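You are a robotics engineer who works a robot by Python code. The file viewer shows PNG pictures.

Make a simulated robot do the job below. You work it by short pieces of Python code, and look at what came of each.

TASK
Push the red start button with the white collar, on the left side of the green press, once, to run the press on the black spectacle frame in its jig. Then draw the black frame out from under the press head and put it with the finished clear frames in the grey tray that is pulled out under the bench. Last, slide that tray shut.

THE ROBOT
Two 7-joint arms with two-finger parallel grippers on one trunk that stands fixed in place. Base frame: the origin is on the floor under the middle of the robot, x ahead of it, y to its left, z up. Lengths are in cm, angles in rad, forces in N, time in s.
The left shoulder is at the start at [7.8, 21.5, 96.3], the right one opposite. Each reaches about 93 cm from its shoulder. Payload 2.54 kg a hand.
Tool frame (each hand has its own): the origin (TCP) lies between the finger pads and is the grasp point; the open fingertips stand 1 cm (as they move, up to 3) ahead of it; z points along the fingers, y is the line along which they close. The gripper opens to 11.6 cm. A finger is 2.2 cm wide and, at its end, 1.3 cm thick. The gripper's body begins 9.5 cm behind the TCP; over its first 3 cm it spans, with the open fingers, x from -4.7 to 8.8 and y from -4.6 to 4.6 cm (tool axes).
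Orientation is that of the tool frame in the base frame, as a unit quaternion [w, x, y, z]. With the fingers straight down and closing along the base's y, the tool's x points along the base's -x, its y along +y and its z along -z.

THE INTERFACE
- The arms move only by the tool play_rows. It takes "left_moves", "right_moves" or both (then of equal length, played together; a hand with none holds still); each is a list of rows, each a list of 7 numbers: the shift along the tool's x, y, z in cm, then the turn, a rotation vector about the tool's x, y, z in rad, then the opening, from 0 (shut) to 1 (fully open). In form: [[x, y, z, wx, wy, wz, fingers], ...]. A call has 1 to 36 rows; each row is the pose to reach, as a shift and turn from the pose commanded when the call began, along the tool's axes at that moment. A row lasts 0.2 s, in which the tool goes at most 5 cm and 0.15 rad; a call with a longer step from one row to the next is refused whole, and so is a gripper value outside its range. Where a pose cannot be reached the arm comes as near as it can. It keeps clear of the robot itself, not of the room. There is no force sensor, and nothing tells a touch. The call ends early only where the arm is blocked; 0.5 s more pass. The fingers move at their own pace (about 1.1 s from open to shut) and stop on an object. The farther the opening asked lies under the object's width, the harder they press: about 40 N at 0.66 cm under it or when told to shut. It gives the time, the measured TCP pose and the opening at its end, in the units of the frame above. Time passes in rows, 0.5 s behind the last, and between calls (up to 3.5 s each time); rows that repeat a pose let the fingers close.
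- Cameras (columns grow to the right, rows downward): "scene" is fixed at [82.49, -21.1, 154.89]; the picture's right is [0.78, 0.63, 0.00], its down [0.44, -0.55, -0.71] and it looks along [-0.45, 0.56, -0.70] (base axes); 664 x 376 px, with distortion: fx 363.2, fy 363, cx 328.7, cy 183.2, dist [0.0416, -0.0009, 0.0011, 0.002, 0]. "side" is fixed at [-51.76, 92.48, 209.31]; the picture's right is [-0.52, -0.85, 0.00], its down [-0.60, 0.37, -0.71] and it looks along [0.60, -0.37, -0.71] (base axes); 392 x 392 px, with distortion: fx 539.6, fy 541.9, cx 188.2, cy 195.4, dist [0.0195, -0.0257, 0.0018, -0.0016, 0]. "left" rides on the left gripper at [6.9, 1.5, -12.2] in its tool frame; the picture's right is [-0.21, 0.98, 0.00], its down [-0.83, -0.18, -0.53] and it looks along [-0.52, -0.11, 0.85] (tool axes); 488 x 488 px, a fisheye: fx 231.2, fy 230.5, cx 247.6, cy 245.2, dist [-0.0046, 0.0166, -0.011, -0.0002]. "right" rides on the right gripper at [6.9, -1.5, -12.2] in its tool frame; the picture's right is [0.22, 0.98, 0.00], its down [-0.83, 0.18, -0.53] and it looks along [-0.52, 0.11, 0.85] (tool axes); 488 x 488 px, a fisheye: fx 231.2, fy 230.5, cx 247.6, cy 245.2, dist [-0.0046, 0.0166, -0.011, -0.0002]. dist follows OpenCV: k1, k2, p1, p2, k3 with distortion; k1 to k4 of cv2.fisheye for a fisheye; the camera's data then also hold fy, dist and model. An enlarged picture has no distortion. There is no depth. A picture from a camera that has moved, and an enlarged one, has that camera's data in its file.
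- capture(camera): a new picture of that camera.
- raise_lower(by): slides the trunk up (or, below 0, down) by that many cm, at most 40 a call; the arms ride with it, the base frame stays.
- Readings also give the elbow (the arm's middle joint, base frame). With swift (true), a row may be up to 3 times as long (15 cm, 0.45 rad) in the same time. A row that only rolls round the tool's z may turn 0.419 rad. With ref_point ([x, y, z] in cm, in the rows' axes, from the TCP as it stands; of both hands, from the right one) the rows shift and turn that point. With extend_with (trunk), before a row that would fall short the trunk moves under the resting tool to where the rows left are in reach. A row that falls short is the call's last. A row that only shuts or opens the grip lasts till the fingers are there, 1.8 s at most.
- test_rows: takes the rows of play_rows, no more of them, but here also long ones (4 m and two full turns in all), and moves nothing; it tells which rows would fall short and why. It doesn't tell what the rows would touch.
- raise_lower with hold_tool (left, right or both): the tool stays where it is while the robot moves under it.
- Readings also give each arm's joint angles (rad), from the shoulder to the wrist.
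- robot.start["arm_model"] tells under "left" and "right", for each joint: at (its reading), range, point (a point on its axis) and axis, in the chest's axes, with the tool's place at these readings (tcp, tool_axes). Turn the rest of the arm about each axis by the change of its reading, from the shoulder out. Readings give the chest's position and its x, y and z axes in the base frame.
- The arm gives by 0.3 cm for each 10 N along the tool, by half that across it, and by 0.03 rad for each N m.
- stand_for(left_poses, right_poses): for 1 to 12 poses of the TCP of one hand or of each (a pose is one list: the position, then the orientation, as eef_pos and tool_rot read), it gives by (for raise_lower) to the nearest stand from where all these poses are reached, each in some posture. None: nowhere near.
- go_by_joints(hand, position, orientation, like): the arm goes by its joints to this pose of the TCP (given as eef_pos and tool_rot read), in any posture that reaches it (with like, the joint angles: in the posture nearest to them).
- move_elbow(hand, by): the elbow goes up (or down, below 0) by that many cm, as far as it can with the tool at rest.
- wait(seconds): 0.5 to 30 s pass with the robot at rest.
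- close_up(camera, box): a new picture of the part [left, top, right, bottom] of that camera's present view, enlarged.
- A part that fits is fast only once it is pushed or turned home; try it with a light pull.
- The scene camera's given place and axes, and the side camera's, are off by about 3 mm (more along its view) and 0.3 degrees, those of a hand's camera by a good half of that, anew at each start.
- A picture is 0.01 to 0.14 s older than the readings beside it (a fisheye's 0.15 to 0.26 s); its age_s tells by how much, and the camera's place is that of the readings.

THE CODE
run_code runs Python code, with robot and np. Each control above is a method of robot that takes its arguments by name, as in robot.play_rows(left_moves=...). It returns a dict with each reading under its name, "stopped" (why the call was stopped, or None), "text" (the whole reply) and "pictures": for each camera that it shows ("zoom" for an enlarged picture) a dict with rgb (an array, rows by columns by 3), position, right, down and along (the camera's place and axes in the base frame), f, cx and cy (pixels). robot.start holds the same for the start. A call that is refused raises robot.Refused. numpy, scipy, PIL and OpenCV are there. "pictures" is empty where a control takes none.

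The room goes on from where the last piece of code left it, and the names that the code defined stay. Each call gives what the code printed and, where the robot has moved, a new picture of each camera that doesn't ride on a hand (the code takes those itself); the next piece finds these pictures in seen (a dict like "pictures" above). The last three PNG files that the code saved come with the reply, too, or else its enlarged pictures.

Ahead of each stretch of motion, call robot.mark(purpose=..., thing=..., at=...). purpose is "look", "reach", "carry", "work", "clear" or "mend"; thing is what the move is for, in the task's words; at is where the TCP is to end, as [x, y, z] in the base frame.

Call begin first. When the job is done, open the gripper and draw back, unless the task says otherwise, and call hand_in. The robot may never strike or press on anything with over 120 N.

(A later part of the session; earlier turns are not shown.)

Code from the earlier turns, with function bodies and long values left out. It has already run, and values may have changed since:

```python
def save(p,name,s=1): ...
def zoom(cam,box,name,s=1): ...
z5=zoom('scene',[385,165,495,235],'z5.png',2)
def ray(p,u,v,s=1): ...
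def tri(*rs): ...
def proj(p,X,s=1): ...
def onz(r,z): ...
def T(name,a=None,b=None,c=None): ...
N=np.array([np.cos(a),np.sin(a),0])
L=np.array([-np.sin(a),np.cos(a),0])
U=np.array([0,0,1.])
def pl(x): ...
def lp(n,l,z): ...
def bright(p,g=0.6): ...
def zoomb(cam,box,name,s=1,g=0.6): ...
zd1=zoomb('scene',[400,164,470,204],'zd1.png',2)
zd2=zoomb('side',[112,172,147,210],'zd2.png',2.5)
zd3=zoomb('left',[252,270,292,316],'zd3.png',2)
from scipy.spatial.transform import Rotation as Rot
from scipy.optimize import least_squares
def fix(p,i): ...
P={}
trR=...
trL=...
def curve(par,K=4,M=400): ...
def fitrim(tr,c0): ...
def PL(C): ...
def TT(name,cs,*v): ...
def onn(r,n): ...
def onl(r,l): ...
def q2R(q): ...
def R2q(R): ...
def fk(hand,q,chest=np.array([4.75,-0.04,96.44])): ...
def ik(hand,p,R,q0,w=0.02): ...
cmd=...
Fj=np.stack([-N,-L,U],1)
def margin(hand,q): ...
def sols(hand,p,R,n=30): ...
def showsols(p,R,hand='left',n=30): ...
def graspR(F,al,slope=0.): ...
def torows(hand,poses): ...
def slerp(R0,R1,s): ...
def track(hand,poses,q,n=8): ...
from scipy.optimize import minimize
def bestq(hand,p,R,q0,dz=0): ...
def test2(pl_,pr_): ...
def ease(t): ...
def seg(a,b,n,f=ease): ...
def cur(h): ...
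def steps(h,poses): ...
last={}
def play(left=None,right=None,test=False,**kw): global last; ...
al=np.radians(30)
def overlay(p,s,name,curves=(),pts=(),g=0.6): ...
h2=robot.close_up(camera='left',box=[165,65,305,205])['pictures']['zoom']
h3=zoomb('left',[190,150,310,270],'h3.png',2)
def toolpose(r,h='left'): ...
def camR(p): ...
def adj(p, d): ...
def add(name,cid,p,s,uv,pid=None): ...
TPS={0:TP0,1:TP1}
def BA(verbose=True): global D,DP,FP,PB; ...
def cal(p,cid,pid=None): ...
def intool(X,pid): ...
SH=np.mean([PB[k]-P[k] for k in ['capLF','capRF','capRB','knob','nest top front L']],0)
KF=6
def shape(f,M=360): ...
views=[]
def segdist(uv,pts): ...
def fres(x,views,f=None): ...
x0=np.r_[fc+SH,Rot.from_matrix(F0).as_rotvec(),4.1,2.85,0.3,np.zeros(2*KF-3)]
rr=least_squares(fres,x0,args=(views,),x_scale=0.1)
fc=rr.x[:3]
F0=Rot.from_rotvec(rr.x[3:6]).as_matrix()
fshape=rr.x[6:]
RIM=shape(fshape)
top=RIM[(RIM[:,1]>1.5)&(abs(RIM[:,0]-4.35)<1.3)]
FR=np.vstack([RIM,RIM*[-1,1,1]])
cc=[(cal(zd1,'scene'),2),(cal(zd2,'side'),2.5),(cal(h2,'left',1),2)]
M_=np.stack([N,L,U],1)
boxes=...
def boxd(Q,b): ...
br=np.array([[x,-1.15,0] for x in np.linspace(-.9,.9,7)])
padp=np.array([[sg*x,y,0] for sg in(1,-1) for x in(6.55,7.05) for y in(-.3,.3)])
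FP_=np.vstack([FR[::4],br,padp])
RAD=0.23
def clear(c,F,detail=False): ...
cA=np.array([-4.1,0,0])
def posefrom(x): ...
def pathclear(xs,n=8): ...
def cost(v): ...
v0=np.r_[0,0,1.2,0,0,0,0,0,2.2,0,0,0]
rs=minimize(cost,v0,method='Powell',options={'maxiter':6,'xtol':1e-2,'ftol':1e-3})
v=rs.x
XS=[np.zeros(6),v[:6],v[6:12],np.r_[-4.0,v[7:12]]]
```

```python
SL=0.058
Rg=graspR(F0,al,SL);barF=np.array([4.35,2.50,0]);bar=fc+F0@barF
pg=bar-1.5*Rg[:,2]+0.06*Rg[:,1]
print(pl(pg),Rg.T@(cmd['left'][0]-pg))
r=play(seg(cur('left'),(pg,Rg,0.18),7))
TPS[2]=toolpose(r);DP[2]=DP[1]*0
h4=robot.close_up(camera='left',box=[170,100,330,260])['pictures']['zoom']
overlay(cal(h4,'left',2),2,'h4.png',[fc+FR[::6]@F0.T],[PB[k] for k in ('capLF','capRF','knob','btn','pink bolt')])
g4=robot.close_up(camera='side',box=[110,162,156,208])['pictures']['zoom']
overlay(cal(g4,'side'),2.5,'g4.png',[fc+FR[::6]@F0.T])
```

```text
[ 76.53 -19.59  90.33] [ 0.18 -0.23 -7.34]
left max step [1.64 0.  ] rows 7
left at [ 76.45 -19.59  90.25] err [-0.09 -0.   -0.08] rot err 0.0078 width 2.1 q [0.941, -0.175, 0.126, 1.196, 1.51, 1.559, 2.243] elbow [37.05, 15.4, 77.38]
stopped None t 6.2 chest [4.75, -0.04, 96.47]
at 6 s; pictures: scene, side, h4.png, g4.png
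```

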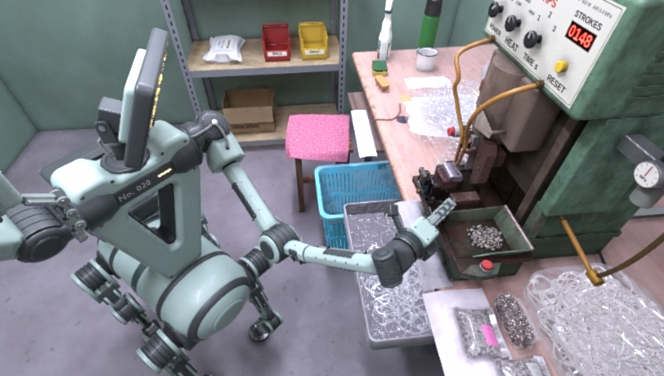

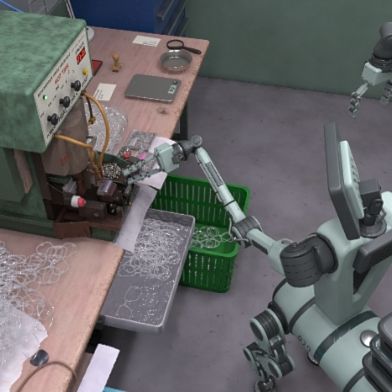

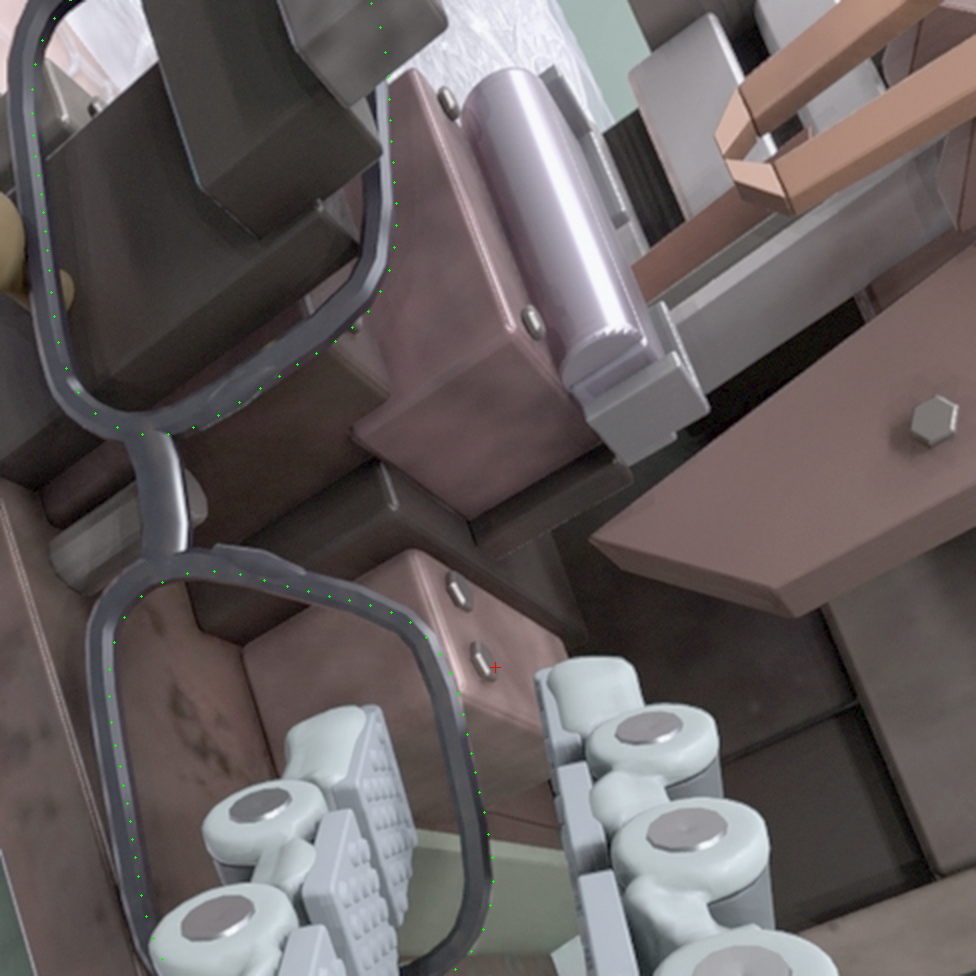

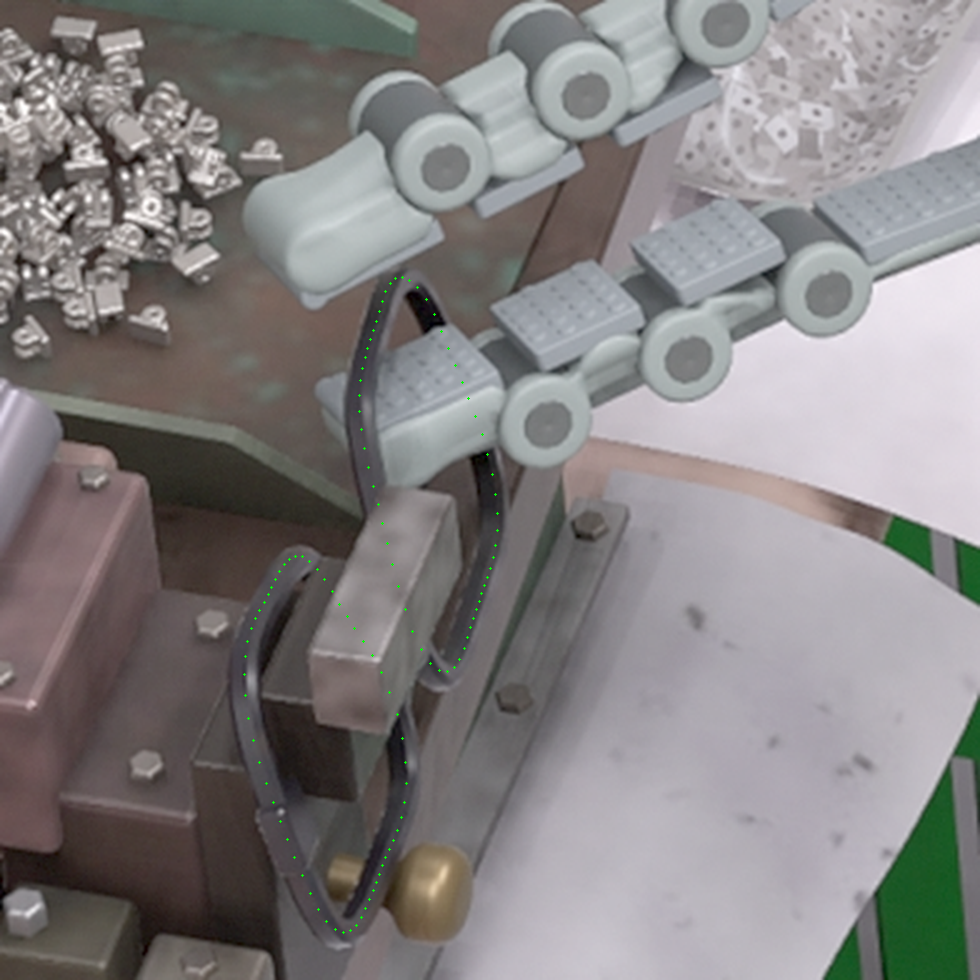

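```python
r=play([(pg,Rg,0.0)])
TPS[3]=toolpose(r);DP[3]=np.zeros(6)
h5=robot.close_up(camera='left',box=[150,70,340,260])['pictures']['zoom']
overlay(cal(h5,'left',3),2,'h5.png',[fc+FR[::6]@F0.T],[PB[k] for k in ('capLF','capRF','knob','btn','pink bolt')])
g5=robot.close_up(camera='side',box=[110,162,156,208])['pictures']['zoom']
overlay(cal(g5,'side'),2.5,'g5.png',[fc+FR[::6]@F0.T])
s5=robot.close_up(camera='scene',box=[385,165,495,230])['pictures']['zoom']
overlay(cal(s5,'scene'),2,'s5.png',[fc+FR[::6]@F0.T])
```

```text
left max step [0. 0.] rows 1
left at [ 76.45 -19.59  90.24] err [-0.09 -0.   -0.09] rot err 0.0078 width 0.38 q [0.941, -0.175, 0.126, 1.196, 1.51, 1.559, 2.243] elbow [36.92, 15.69, 77.77]
stopped None t 7.4 chest [4.75, -0.04, 96.47]
at 7 s; pictures: scene, side, h5.png, g5.png, s5.png
```

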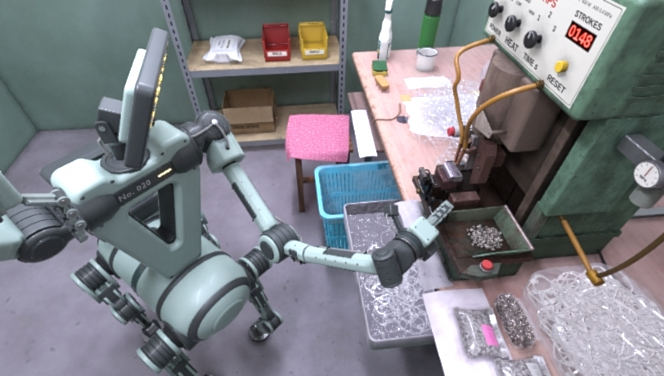

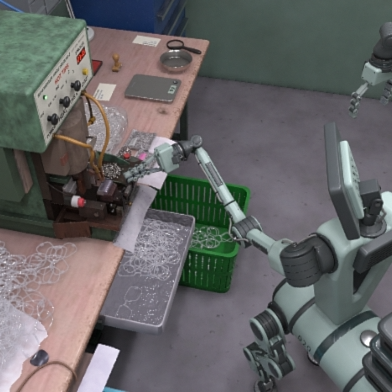

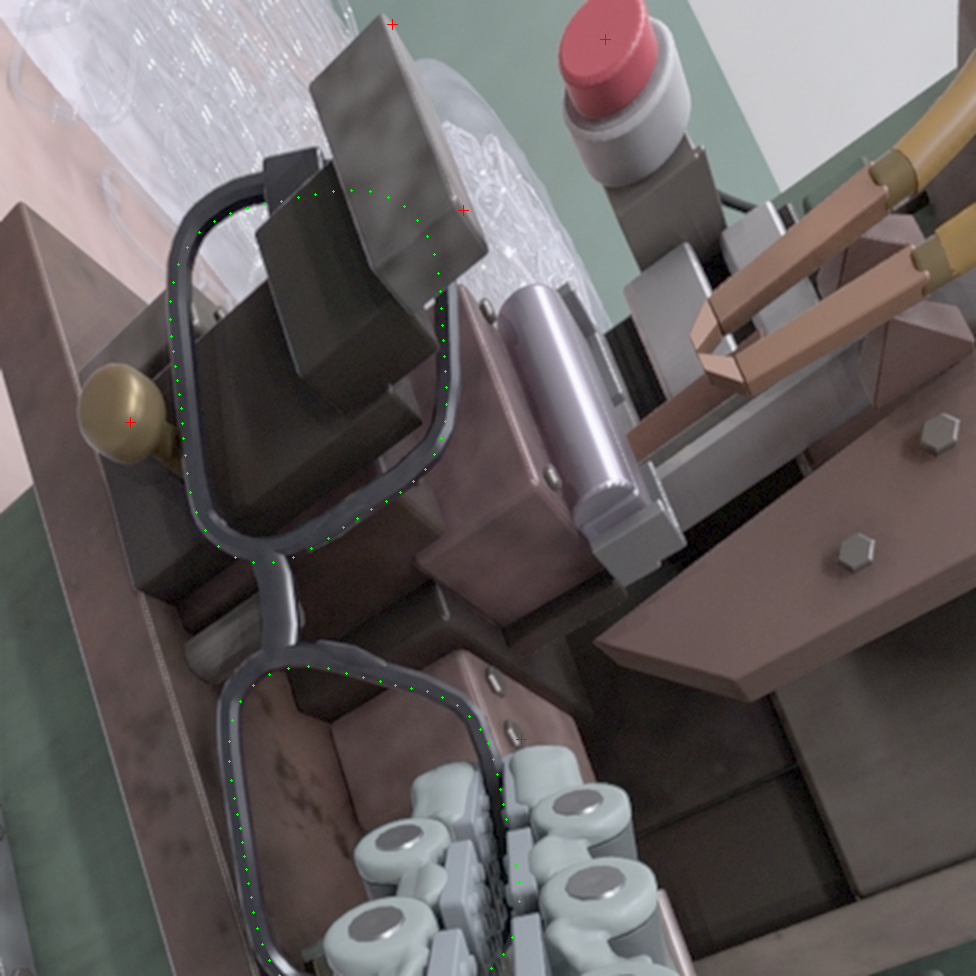

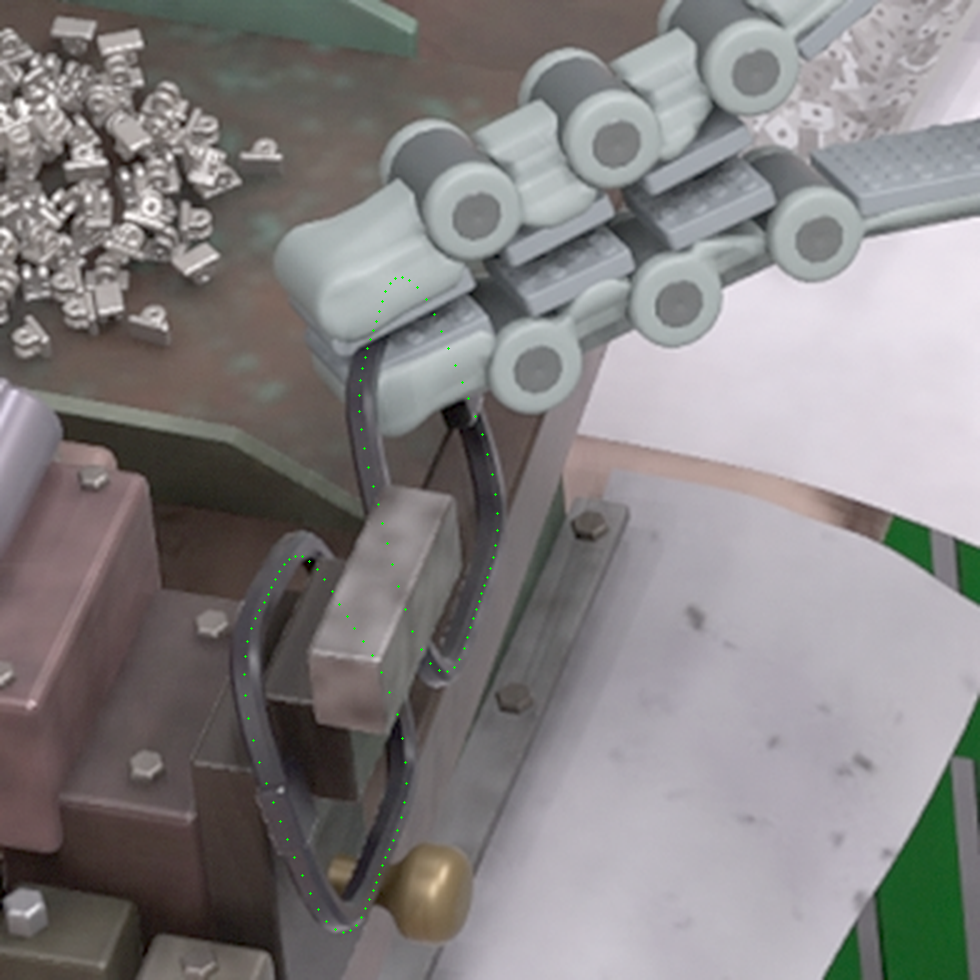

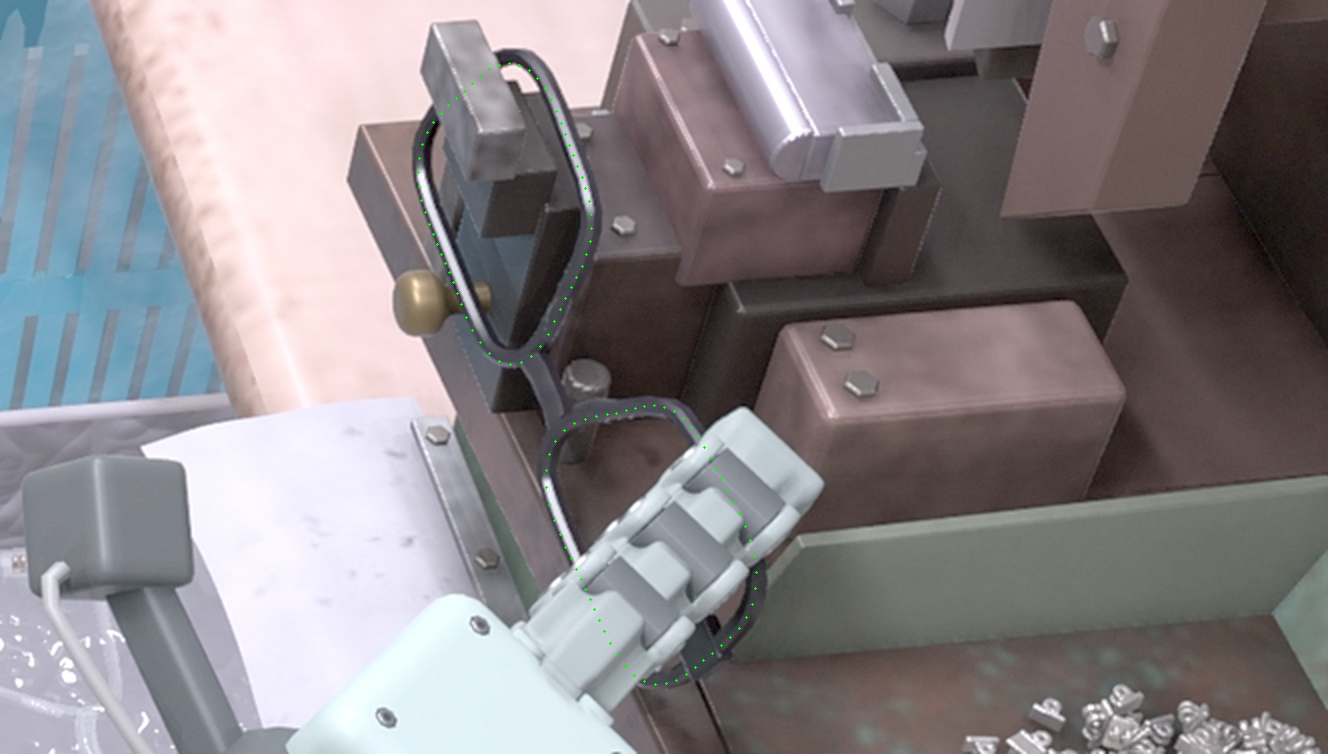

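```python
def fitpose(views,c,F):
    vs=[(sg,cam,s,np.array(p,float)) for sg,cam,s,p in views]
    r=least_squares(fres,np.r_[c,Rot.from_matrix(F).as_rotvec()],args=(vs,fshape),x_scale=0.1,loss='soft_l1',f_scale=0.05)
    F=Rot.from_rotvec(r.x[3:6]).as_matrix()
    print('rms',np.sqrt(np.mean(r.fun**2)).round(3),'centre',pl(r.x[:3]),'axes',PL(F.T))
    return r.x[:3],F
gs,ss=cal(g5,'side'),cal(s5,'scene')
fc1,F1=fitpose([(-1,gs,2.5,[(300,545),(270,575),(245,630),(243,680),(255,740),(290,850),(320,905),(343,915),(365,890),(390,820),(404,760),(400,720)]),
(1,gs,2.5,[(365,360),(361,410),(370,470),(378,500),(470,430),(488,490),(490,540),(474,600),(455,655),(438,672)]),
(-1,ss,2,[(505,58),(525,60),(548,90),(575,150),(592,205),(585,255),(565,305),(545,340),(515,355),(490,345),(465,300),(440,240),(421,185),(421,145),(432,118)]),
(1,ss,2,[(580,415),(620,407),(665,405),(688,420),(549,450),(552,495),(572,550),(755,570),(750,610),(735,640),(690,672),(660,680)])],fc,F0)
print('turn',np.degrees(Rot.from_matrix(F0.T@F1).as_rotvec()))
tm,Rm=TPS[3]
cT=Rm.T@(fc1-tm);FT=Rm.T@F1;print('in tool',cT,FT)
def tool_for(c,F): R=F@FT.T;return c-R@cT,R
def posefrom(x):
    F=Rot.from_rotvec(M_@x[3:6]).as_matrix()@F1
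    return fc1+F1@cA+M_@x[:3]-F@cA,F
def XSof(v): return [np.zeros(6),v[:6],np.r_[v[6:9],v[3:6]],np.r_[-4.0,v[7],v[9],v[3:6]]]
def cost(v):
    c=pathclear(XSof(v),8);c[0]+=np.linspace(.3,0,8)
    return np.log(np.exp(-c*15).sum())/15+0.15*(v[3:6]@v[3:6])+0.002*(v[9]-4.5)**2
rs=minimize(cost,np.r_[.2,.3,1.0,-.27,.05,0,-1,.3,2.4,4.5],method='Powell',options={'maxiter':8,'xtol':1e-2,'ftol':1e-3})
XS=XSof(rs.x);print(np.array(XS));print(pathclear(XS))
for x in XS: c,F=posefrom(x);print(pl(c),pl(tool_for(c,F)[0]))
```

```text
rms 0.041 centre [ 76.18 -13.88  89.04] axes [[ 0.14 -0.95 -0.29]
 [ 0.33 -0.23  0.92]
 [-0.93 -0.22  0.28]]
turn [ 0.86  0.61 -1.2 ]
in tool [ 3.92 -2.1   3.8 ] [[-0.87 -0.06  0.49]
 [-0.07  1.   -0.01]
 [-0.49 -0.04 -0.87]]
[[ 0.    0.    0.    0.    0.    0.  ]
 [-0.07  0.37  1.47 -0.27  0.12 -0.02]
 [-0.49  0.32  1.73 -0.27  0.12 -0.02]
 [-4.    0.32  8.06 -0.27  0.12 -0.02]]
[[0.18 0.3  0.4  0.48 0.56 0.66 0.64 0.61]
 [0.59 0.58 0.58 0.58 0.59 0.6  0.6  0.57]
 [0.53 0.52 0.68 1.08 1.5  2.04 2.75 3.54]]
[ 76.18 -13.88  89.04] [ 76.45 -19.59  90.24]
[ 75.96 -13.7   91.53] [ 76.34 -18.9   94.16]
[ 75.53 -13.75  91.78] [ 75.91 -18.95  94.42]
[ 72.02 -13.75  98.12] [ 72.4  -18.95 100.75]
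at 7 s; pictures: none, as the robot has not moved
```

```python
from scipy.ndimage import gaussian_filter1d
def smoothpath(keys,rows,sig=0.8,ramp=2.0):
    """keys: list of (p,R,g); rows: rows spent on each leg; eased at both ends, corners rounded"""
    tk=np.r_[0,np.cumsum(rows)].astype(float);Tt=tk[-1]
    Rref=keys[len(keys)//2][1]
    ts=np.linspace(0,Tt,int(Tt*10)+1);X=[]
    for t in ts:
        i=min(np.searchsorted(tk,t,side='right')-1,len(keys)-2);s=(t-tk[i])/(tk[i+1]-tk[i])
        a_,b_=keys[i],keys[i+1]
        X.append(np.r_[a_[0]+(b_[0]-a_[0])*s,Rot.from_matrix(Rref.T@slerp(a_[1],b_[1],s)).as_rotvec(),a_[2]+(b_[2]-a_[2])*s])
    X=np.array(X);pad=int(sig*10*4)+1
    Xp=np.vstack([2*X[0]-X[pad:0:-1],X,2*X[-1]-X[-2:-pad-2:-1]])
    X=gaussian_filter1d(Xp,sig*10,axis=0)[pad:-pad]
    n=int(round(Tt+ramp));tt=np.linspace(0,n,n*50+1);vv=np.minimum(1,np.minimum(tt,n-tt)/ramp);u=np.cumsum(vv);u=u/u[-1]*Tt
    out=[]
    for k in range(1,n+1):
        x=np.array([np.interp(u[k*50],ts,X[:,j]) for j in range(7)])
        out.append((x[:3],Rref@Rot.from_rotvec(x[3:6]).as_matrix(),float(np.clip(x[6],0,1))))
    out[-1]=keys[-1]
    return out
seat=lp(75.4,-9.59,94.15)
preseat=lp(72.6,-9.59,95.4)
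kf=[(fc1,F1,0.)]+[(*posefrom(x),0.) for x in (XS[1],np.r_[-0.8,0.32,2.2,XS[1][3:]],np.r_[-2.8,0.32,5.4,XS[1][3:]])]
kf.append((lp(72.3,-11.5,97.3),slerp(kf[-1][1],Fj,0.5),0.))
kf.append((preseat,Fj,0.))
fp=smoothpath(kf,[5,2,3,7,7],sig=0.7)
print([round(float(clear(c,F)),2) for c,F,_ in fp])
tpath=[(*tool_for(c,F),0.) for c,F,_ in fp]
# fingertips and camera against the jig and the hoses
tips=np.array([[x,y,z] for x in(-1.15,1.15) for y in(-1.6,1.6) for z in(2.6,1.3)]+[[x,y,-.1] for x in(-1.15,1.15) for y in(-2.3,2.3)])
print('fingers',[round(float(min(boxd((p+tips@R.T)@M_,b).min() for b in boxes.values())),1) for p,R,_ in tpath])
camb=np.array([[x,y,z] for x in(5,9) for y in(-0.5,3.5) for z in(-10.5,-14.5)])
print('camera n max',[round(float(((p+camb@R.T)@N).max()),1) for p,R,_ in tpath+[(*tool_for(seat,Fj),0)]])
play(tpath+[(*tool_for(seat,Fj),0)],test=True)
```

```text
[0.15, 0.25, 0.44, 0.57, 0.64, 0.59, 0.48, 0.5, 0.52, 0.93, 1.4, 1.52, 1.57, 1.7, 1.95, 2.24, 2.54, 2.72, 2.64, 2.43, 2.21, 1.99, 1.76, 1.53, 1.35, 1.27]
fingers [2.9, 3.1, 3.4, 3.7, 4.1, 4.5, 4.8, 5.2, 5.2, 5.2, 5.3, 5.3, 5.1, 4.9, 4.8, 4.7, 4.7, 4.7, 4.5, 4.4, 4.3, 4.2, 4.3, 4.3, 4.4, 4.4]
camera n max [66.9, 67.0, 67.2, 67.3, 67.5, 67.5, 67.3, 66.8, 66.2, 65.6, 65.1, 64.8, 64.8, 64.7, 64.7, 64.9, 65.4, 66.0, 66.7, 67.5, 68.2, 68.8, 69.4, 70.0, 70.3, 70.4, 73.2]
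left max step [3.07 0.14] rows 27
TEST: every row is in reach
at 7 s; pictures: scene, side
```

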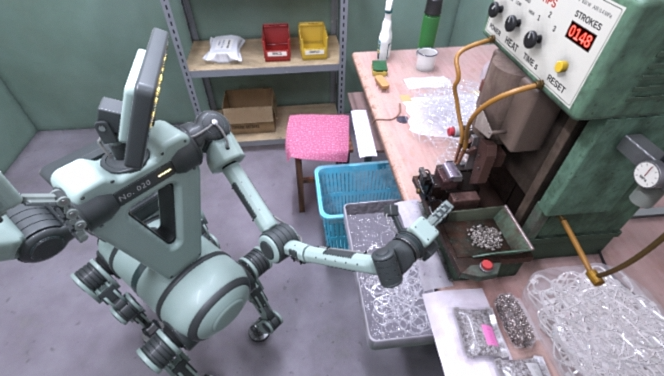

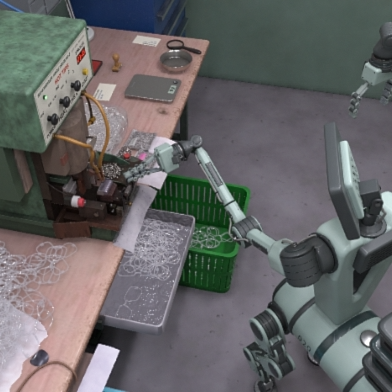

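```python
robot.mark(purpose='carry',thing='black spectacle frame, into its seat in the jig',at=[float(v) for v in tool_for(seat,Fj)[0]])
r=play(tpath)
TPS[4]=toolpose(r);DP[4]=np.zeros(6)
tm,Rm=TPS[4];cx_,Fx=tm+Rm@cT,Rm@FT
h6=robot.close_up(camera='left',box=[140,50,340,250])['pictures']['zoom']
ptsj=[PB[k] for k in ('capLF','capRF','capRB','capLB','fence L back top outer','fence R back top outer','nest top front L','nest top front R')]
overlay(cal(h6,'left',4),2,'h6.png',[cx_+FR[::6]@Fx.T],ptsj)
g6=robot.close_up(camera='side',box=[98,160,158,220])['pictures']['zoom']
overlay(cal(g6,'side'),2.5,'g6.png',[cx_+FR[::6]@Fx.T],ptsj)
s6=robot.close_up(camera='scene',box=[385,150,475,202])['pictures']['zoom']
overlay(cal(s6,'scene'),2,'s6.png',[cx_+FR[::6]@Fx.T],ptsj)
```

```text
left max step [1.22 0.14] rows 26
left at [ 67.41 -12.07  96.77] err [-0.08  0.02  0.01] rot err 0.0053 width 0.38 q [1.332, -0.326, 0.576, 1.768, 1.894, 2.014, -0.269] elbow [40.44, 11.36, 90.04]
stopped None t 13.1 chest [4.75, -0.04, 96.44]
at 13 s; pictures: scene, side, h6.png, g6.png, s6.png
```

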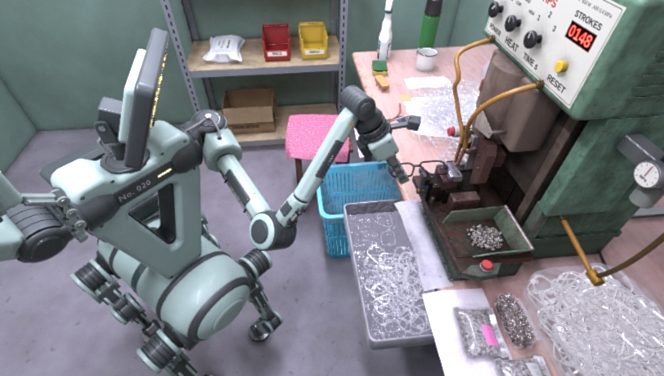

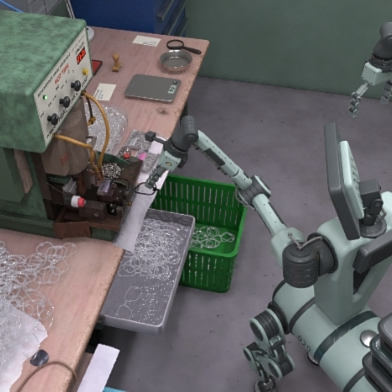

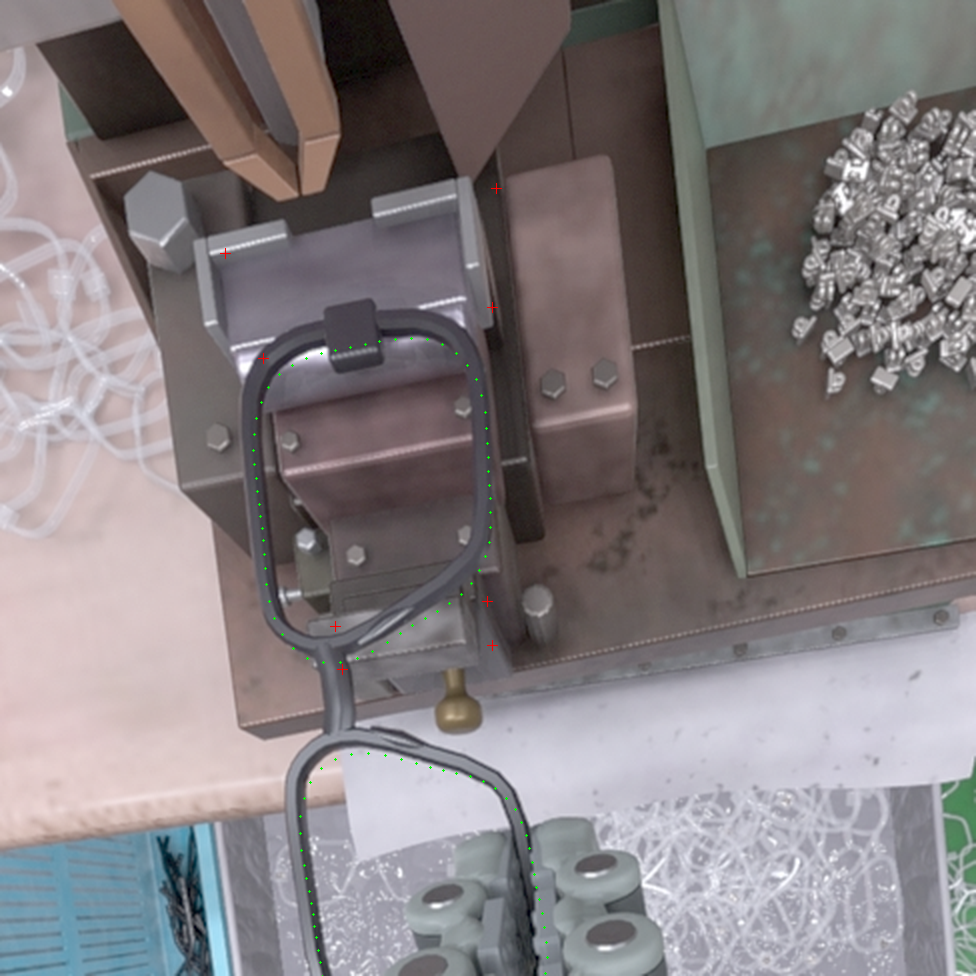

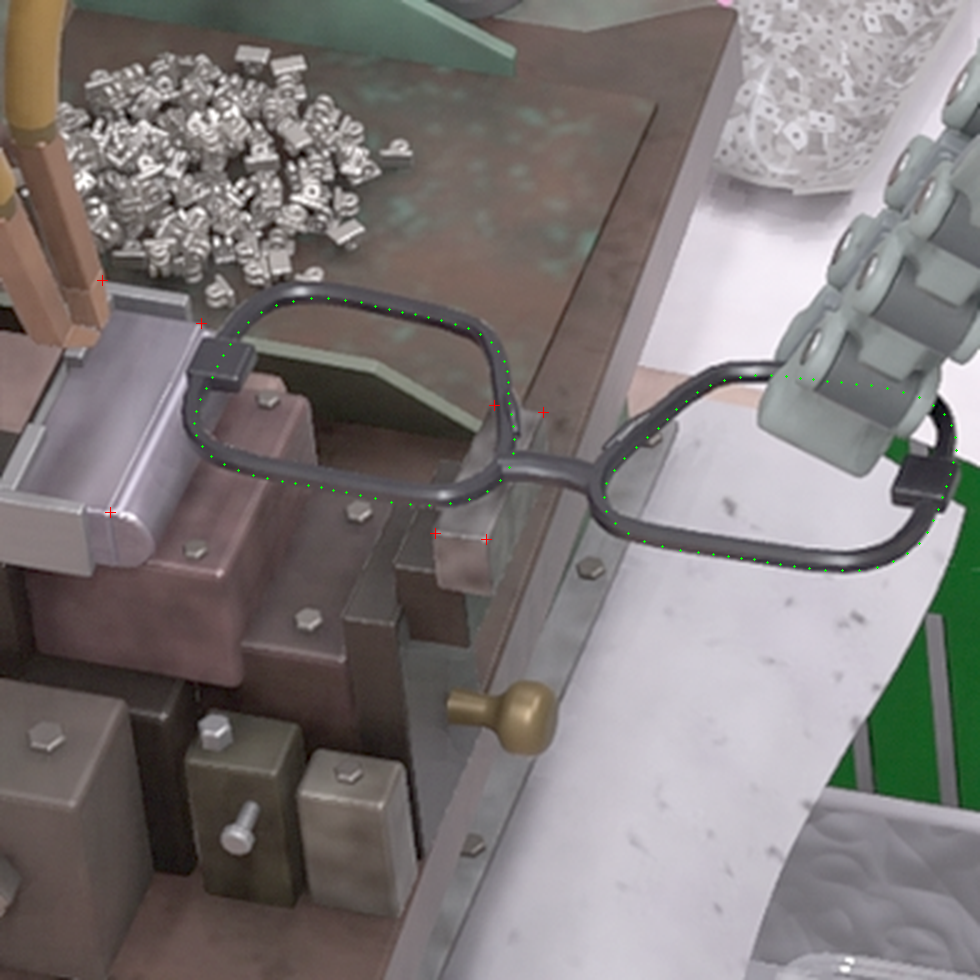

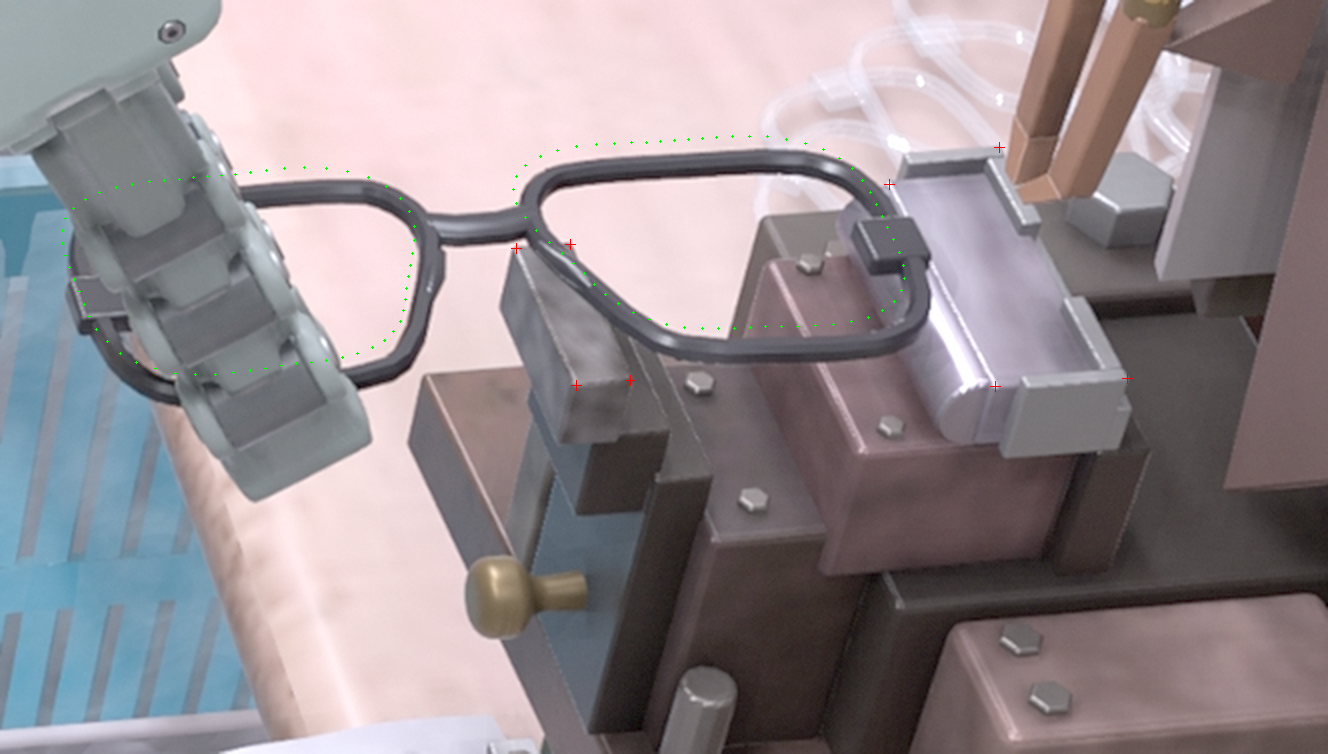

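```python
def pnp(p,s,pts):
    def res(d):
        q=adj(p,d);return np.concatenate([(proj(q,PB[k],s)[0]-np.array(uv))/2 for k,uv in pts.items()]+[d[:3]/.3,d[3:]/.015])
    r=least_squares(res,np.zeros(6),loss='soft_l1',x_scale=[.1]*3+[.005]*3)
    print('pnp',r.x[:3],np.degrees(r.x[3:]),'px',np.round(r.fun[:2*len(pts)]*2,0));return adj(p,r.x)
hc=pnp(cal(h6,'left',4),2,{'capRF':(468,638),'capLB':(311,620),'fence L back top outer':(193,240),'fence R back top outer':(472,177),'nest top front L':(236,346),'nest top front R':(467,298),'b2':(289,441),'b3':(463,406),'b1':(357,555),'pink bolt':(604,373),'redblock LF':(286,476),'knob':(458,713),'strip end bolt':(941,616)})
gs,ss=cal(g6,'side'),cal(s6,'scene')
V=[(-1,hc,2,[(300,338),(268,368),(252,410),(251,470),(259,540),(268,600),(287,630),(320,645),(355,635),(400,613),(450,583),(477,550),(484,510),(481,440),(478,375),(460,338),(425,321),(390,323)]),
(1,hc,2,[(350,738),(315,750),(297,785),(298,850),(310,920),(400,746),(450,762),(495,782),(515,815)]),
(-1,gs,2.5,[(230,325),(265,300),(310,290),(380,302),(450,318),(485,340),(503,385),(510,440),(495,475),(460,492),(420,492),(340,480),(260,468),(210,452),(192,420),(196,395)]),
(1,gs,2.5,[(600,480),(615,450),(660,412),(710,380),(750,370),(600,510),(625,533),(700,547),(790,559),(850,563),(900,550),(928,520),(945,440),(943,405)]),
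(-1,ss,2,[(530,205),(545,180),(590,169),(680,163),(770,157),(820,165),(860,190),(878,210),(917,280),(918,310),(895,338),(850,347),(760,348),(690,347),(650,333),(600,297),(560,258),(535,230)]),
(1,ss,2,[(250,196),(310,191),(370,191),(405,207),(428,235),(430,275),(422,320),(405,360),(365,376),(170,392),(135,380),(105,345),(77,260)])]
np.set_printoptions(precision=3)
fc2,F2=fitpose(V,cx_,Fx)
cs=[(ss,2),(gs,2.5),(hc,2)]
for nm,v in {'padA 1':((899,216),(190,373),(325,308)),'padA 2':((928,254),(205,338),(373,299)),'padA 3':((853,222),(243,383),(331,360)),'padA 4':((869,259),(256,346),(381,352))}.items():
    x=TT(nm,cs,*v);print('   in frame',F2.T@(x-fc2))
TT('fL inner front top',cs,(913,163),(82,507),(219,323))
TT('fR inner front top',cs,(1022,376),(188,305),(468,266))
TT('fB L end inner',cs,(1022,223),(42,428),(286,237))
TT('fB R end inner',cs,(1066,298),(82,350),(375,214))
TT('tip low',cs,(1018,199),None,(300,197))
overlay(hc,2,'h6.png',[fc2+FR[::6]@F2.T],ptsj)
```

```text
pnp [0.18 0.05 0.15] [-0.05  0.97  0.3 ] px [ 2.  2. -1.  0.  3.  1. -2.  0. -1.  2.  1. -0.  1. -2.  1. -0. -1. -2. -1.  1. -2. -3.  0.  0.  0. -0.]
rms 0.051 centre [72.727 -9.916 95.201] axes [[-1.     0.005 -0.003]
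 [-0.005 -1.     0.005]
 [-0.003  0.005  1.   ]]
padA 1 [79.978 -9.589 95.423] [0.122 0.054 0.111]
   in frame [-7.25  -0.36   0.203]
padA 2 [ 80.058 -10.577  95.392] [0.048 0.032 0.058]
   in frame [-7.334  0.628  0.167]
padA 3 [79.043 -9.61  95.381] [0.015 0.064 0.068]
   in frame [-6.315 -0.335  0.164]
padA 4 [ 79.041 -10.593  95.39 ] [0.069 0.042 0.072]
   in frame [-6.317  0.648  0.167]
fL inner front top [81.334 -6.893 94.143] [0.033 0.012 0.044]
fR inner front top [ 81.236 -12.477  94.244] [0.015 0.039 0.03 ]
fB L end inner [82.716 -8.656 94.187] [0.027 0.052 0.025]
fB R end inner [ 82.67  -10.703  94.306] [0.029 0.045 0.052]
tip low [81.977 -9.516 95.611] [0.056 0.056]
at 13 s; pictures: h6.png
```

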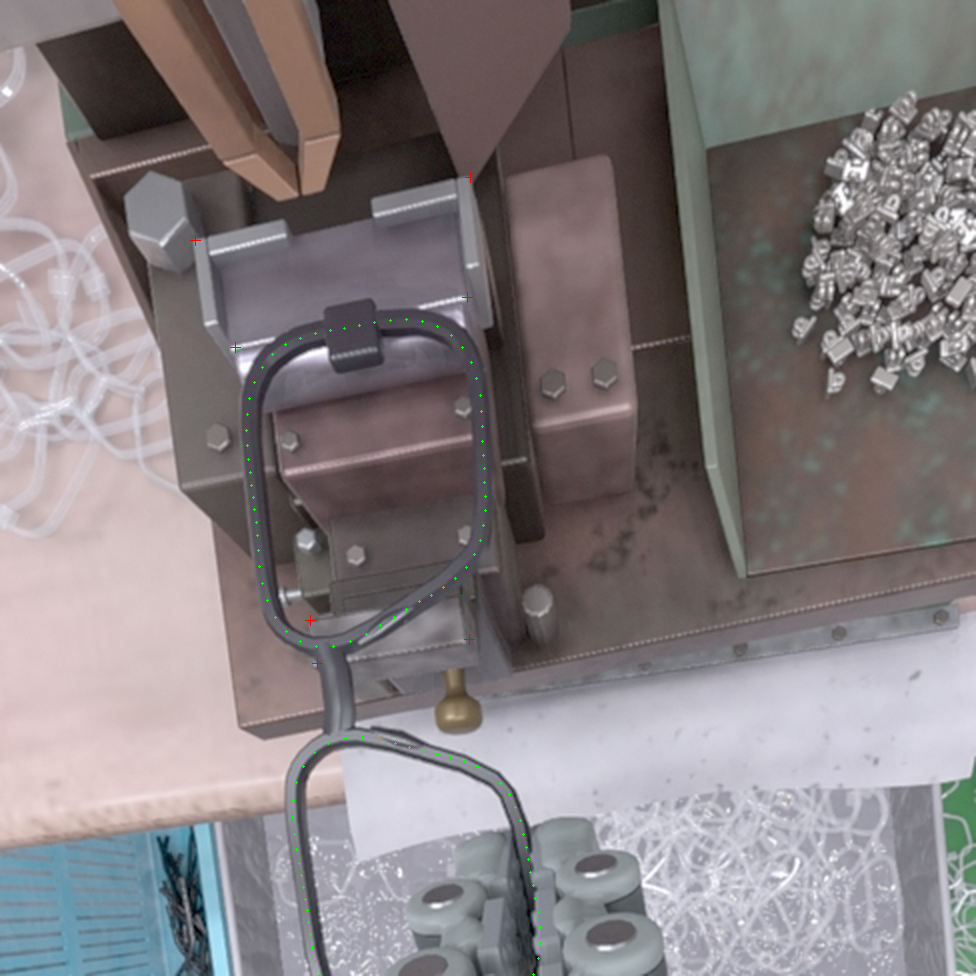

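```python
np.set_printoptions(precision=2)
pc,Rc=cmd['left']
cT=Rc.T@(fc2-pc);FT=Rc.T@F2
seat=lp(75.33,-9.56,94.14)
kf=[(fc2,F2,0.),(lp(75.25,-9.56,94.8),Fj,0.),(seat,Fj,0.)]
fp=smoothpath(kf,[4,2],sig=0.5)
print([round(float(clear(c,F)),2) for c,F,_ in fp])
r=play([(*tool_for(c,F),0.) for c,F,_ in fp])
def looks(tag,c,F):
    global hh,gg,sc
    hh=robot.close_up(camera='left',box=[140,50,340,250])['pictures']['zoom'];save(bright(hh),'h%s.png'%tag,2)
    gg=robot.close_up(camera='side',box=[94,160,154,220])['pictures']['zoom']
    overlay(cal(gg,'side'),2.5,'g%s.png'%tag,[c+FR[::6]@F.T])
    sc=robot.close_up(camera='scene',box=[390,150,475,199])['pictures']['zoom']
    overlay(cal(sc,'scene'),2,'s%s.png'%tag,[c+FR[::6]@F.T])
looks('7',seat,Fj)
```

```text
[1.04, 0.96, 0.74, 0.62, 0.43, 0.19, 0.09, 0.01]
left max step [0.65 0.  ] rows 8
left at [ 69.96 -11.81  95.74] err [-0.15 -0.04  0.04] rot err 0.0076 width 0.38 q [1.33, -0.29, 0.613, 1.714, 1.934, 1.963, -0.248] elbow [41.46, 12.8, 89.8]
stopped None t 15.0 chest [4.74, -0.05, 96.44]
at 15 s; pictures: scene, side, h7.png, g7.png, s7.png
```

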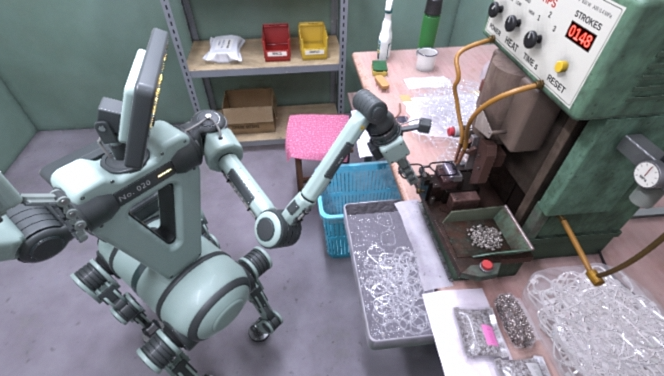

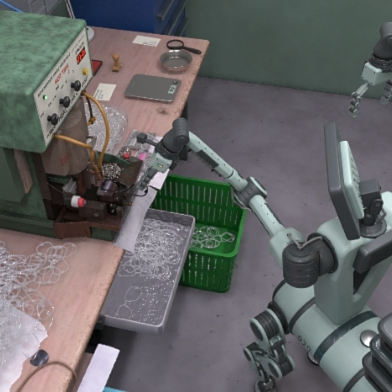

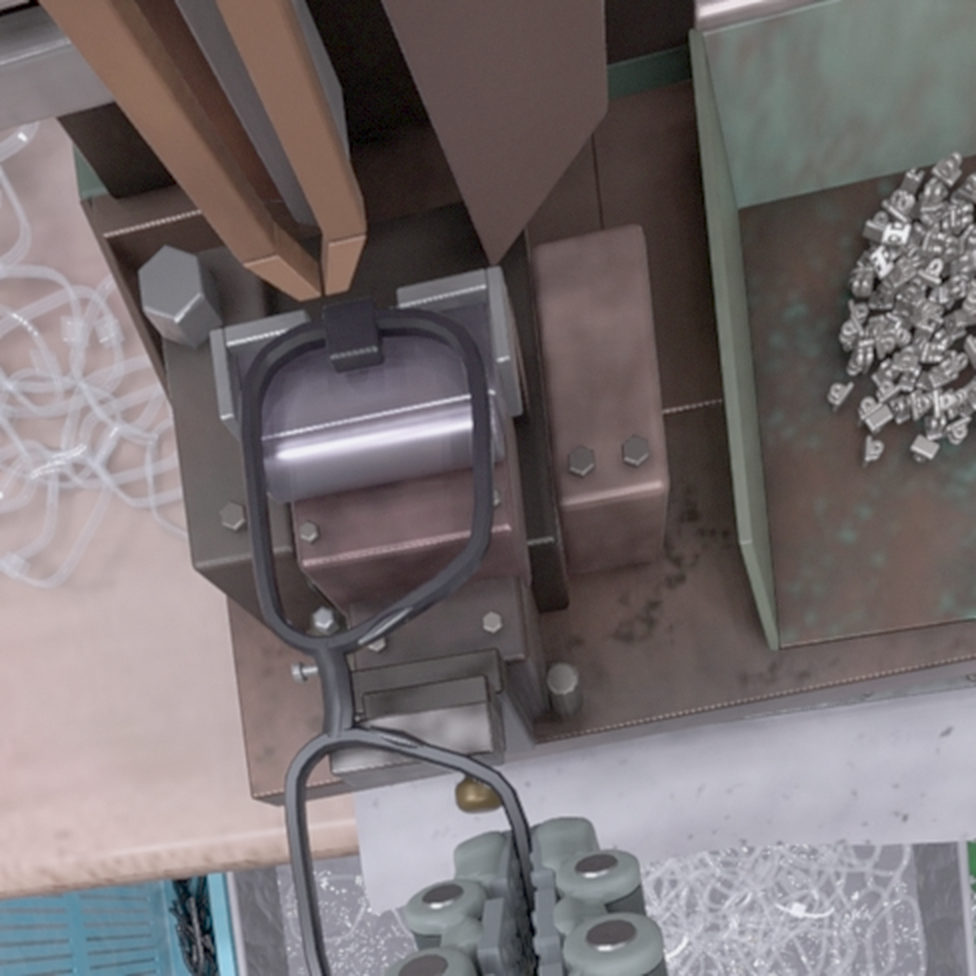

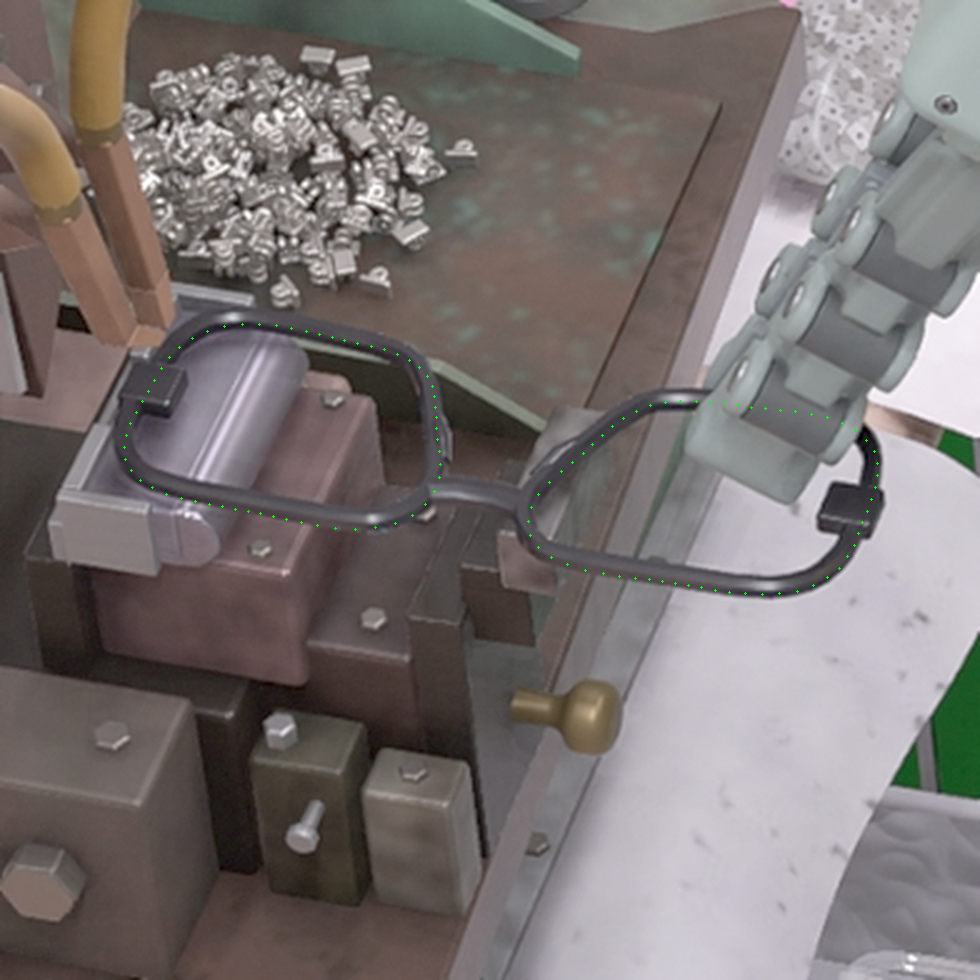

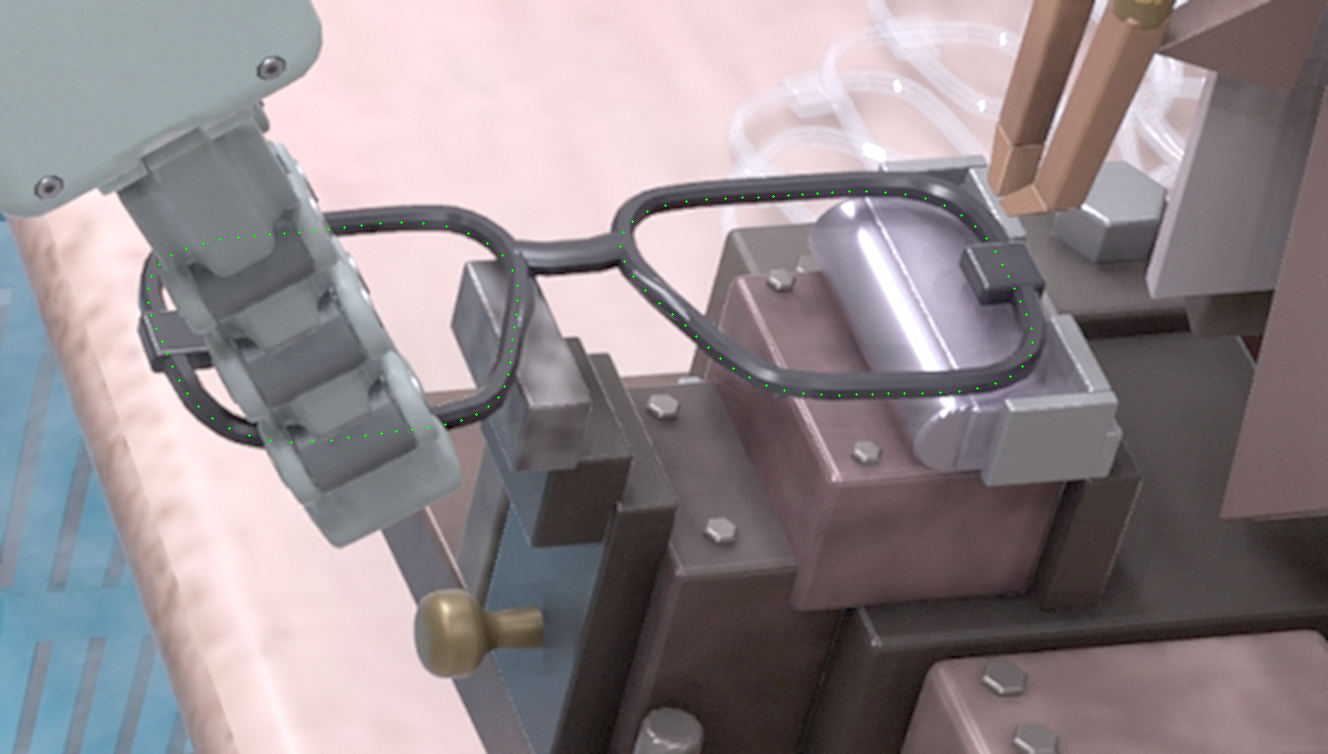

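```python
TPS[5]=toolpose(last);DP[5]=np.zeros(6)
hc7=pnp(cal(hh,'left',5),2,{'fence L back top outer':(209,330),'fence R back top outer':(501,267),'b2':(308,531),'b4':(492,622),'pink bolt':(635,451),'capRF':(491,751),'capRB':(487,702),'redblock LF':(305,566),'redblock RF':(525,529)})
gs,ss=cal(gg,'side'),cal(sc,'scene')
V7=[(-1,hc7,2,V[0][3]),(1,hc7,2,V[1][3]),
(-1,gs,2.5,[(165,352),(200,325),(240,318),(310,329),(380,345),(413,367),(432,410),(438,465),(425,500),(392,519),(350,519),(270,507),(190,495),(142,480),(124,445),(128,420)]),
(1,gs,2.5,[(526,505),(540,478),(585,440),(635,408),(675,397),(527,535),(552,558),(625,572),(715,584),(775,588),(825,576),(855,545),(873,465),(869,432)]),
(-1,ss,2,[(622,235),(636,208),(680,195),(770,189),(870,183),(925,190),(965,213),(986,237),(1028,310),(1030,340),(1005,368),(960,379),(870,384),(800,383),(755,370),(700,333),(655,292),(630,263)]),
(1,ss,2,[(335,222),(400,217),(455,218),(490,233),(514,262),(518,305),(510,352),(494,394),(455,413),(255,432),(220,420),(185,385),(152,290)])]
np.set_printoptions(precision=3)
fc3,F3=fitpose(V7,seat,Fj)
np.set_printoptions(precision=2)
print({k:round(float(v),2) for k,v in clear(fc3,F3,True).items()})
k4=zoomb('left',[180,95,255,150],'k4.png',2)
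```

```text
pnp [ 0.37 -0.18 -0.08] [-0.13  0.32 -0.13] px [  2.   1.  -0.  -0.  -1.   0.  -0.  -0.   1.   1.   3.  -1.   1.   2.  -4.  -2. -12.  -2.]
rms 0.05 centre [75.342 -9.54  94.29 ] axes [[-1.    -0.001 -0.003]
 [ 0.001 -1.     0.006]
 [-0.003  0.006  1.   ]]
{'cap': 0.15, 'peg': 1.6, 'plate': 2.61, 'stem': 6.67, 'knob': 6.36, 'pin': 6.05, 'bed': 9.05, 'mid': 3.6, 'red': 1.46, 'nest': 0.16, 'fL': 0.11, 'fR': 0.19, 'fB': 0.08, 'tips': 1.2}
k4.png (488, 488, 3) 1246.0 441.4 1009.6
at 15 s; pictures: k4.png
```

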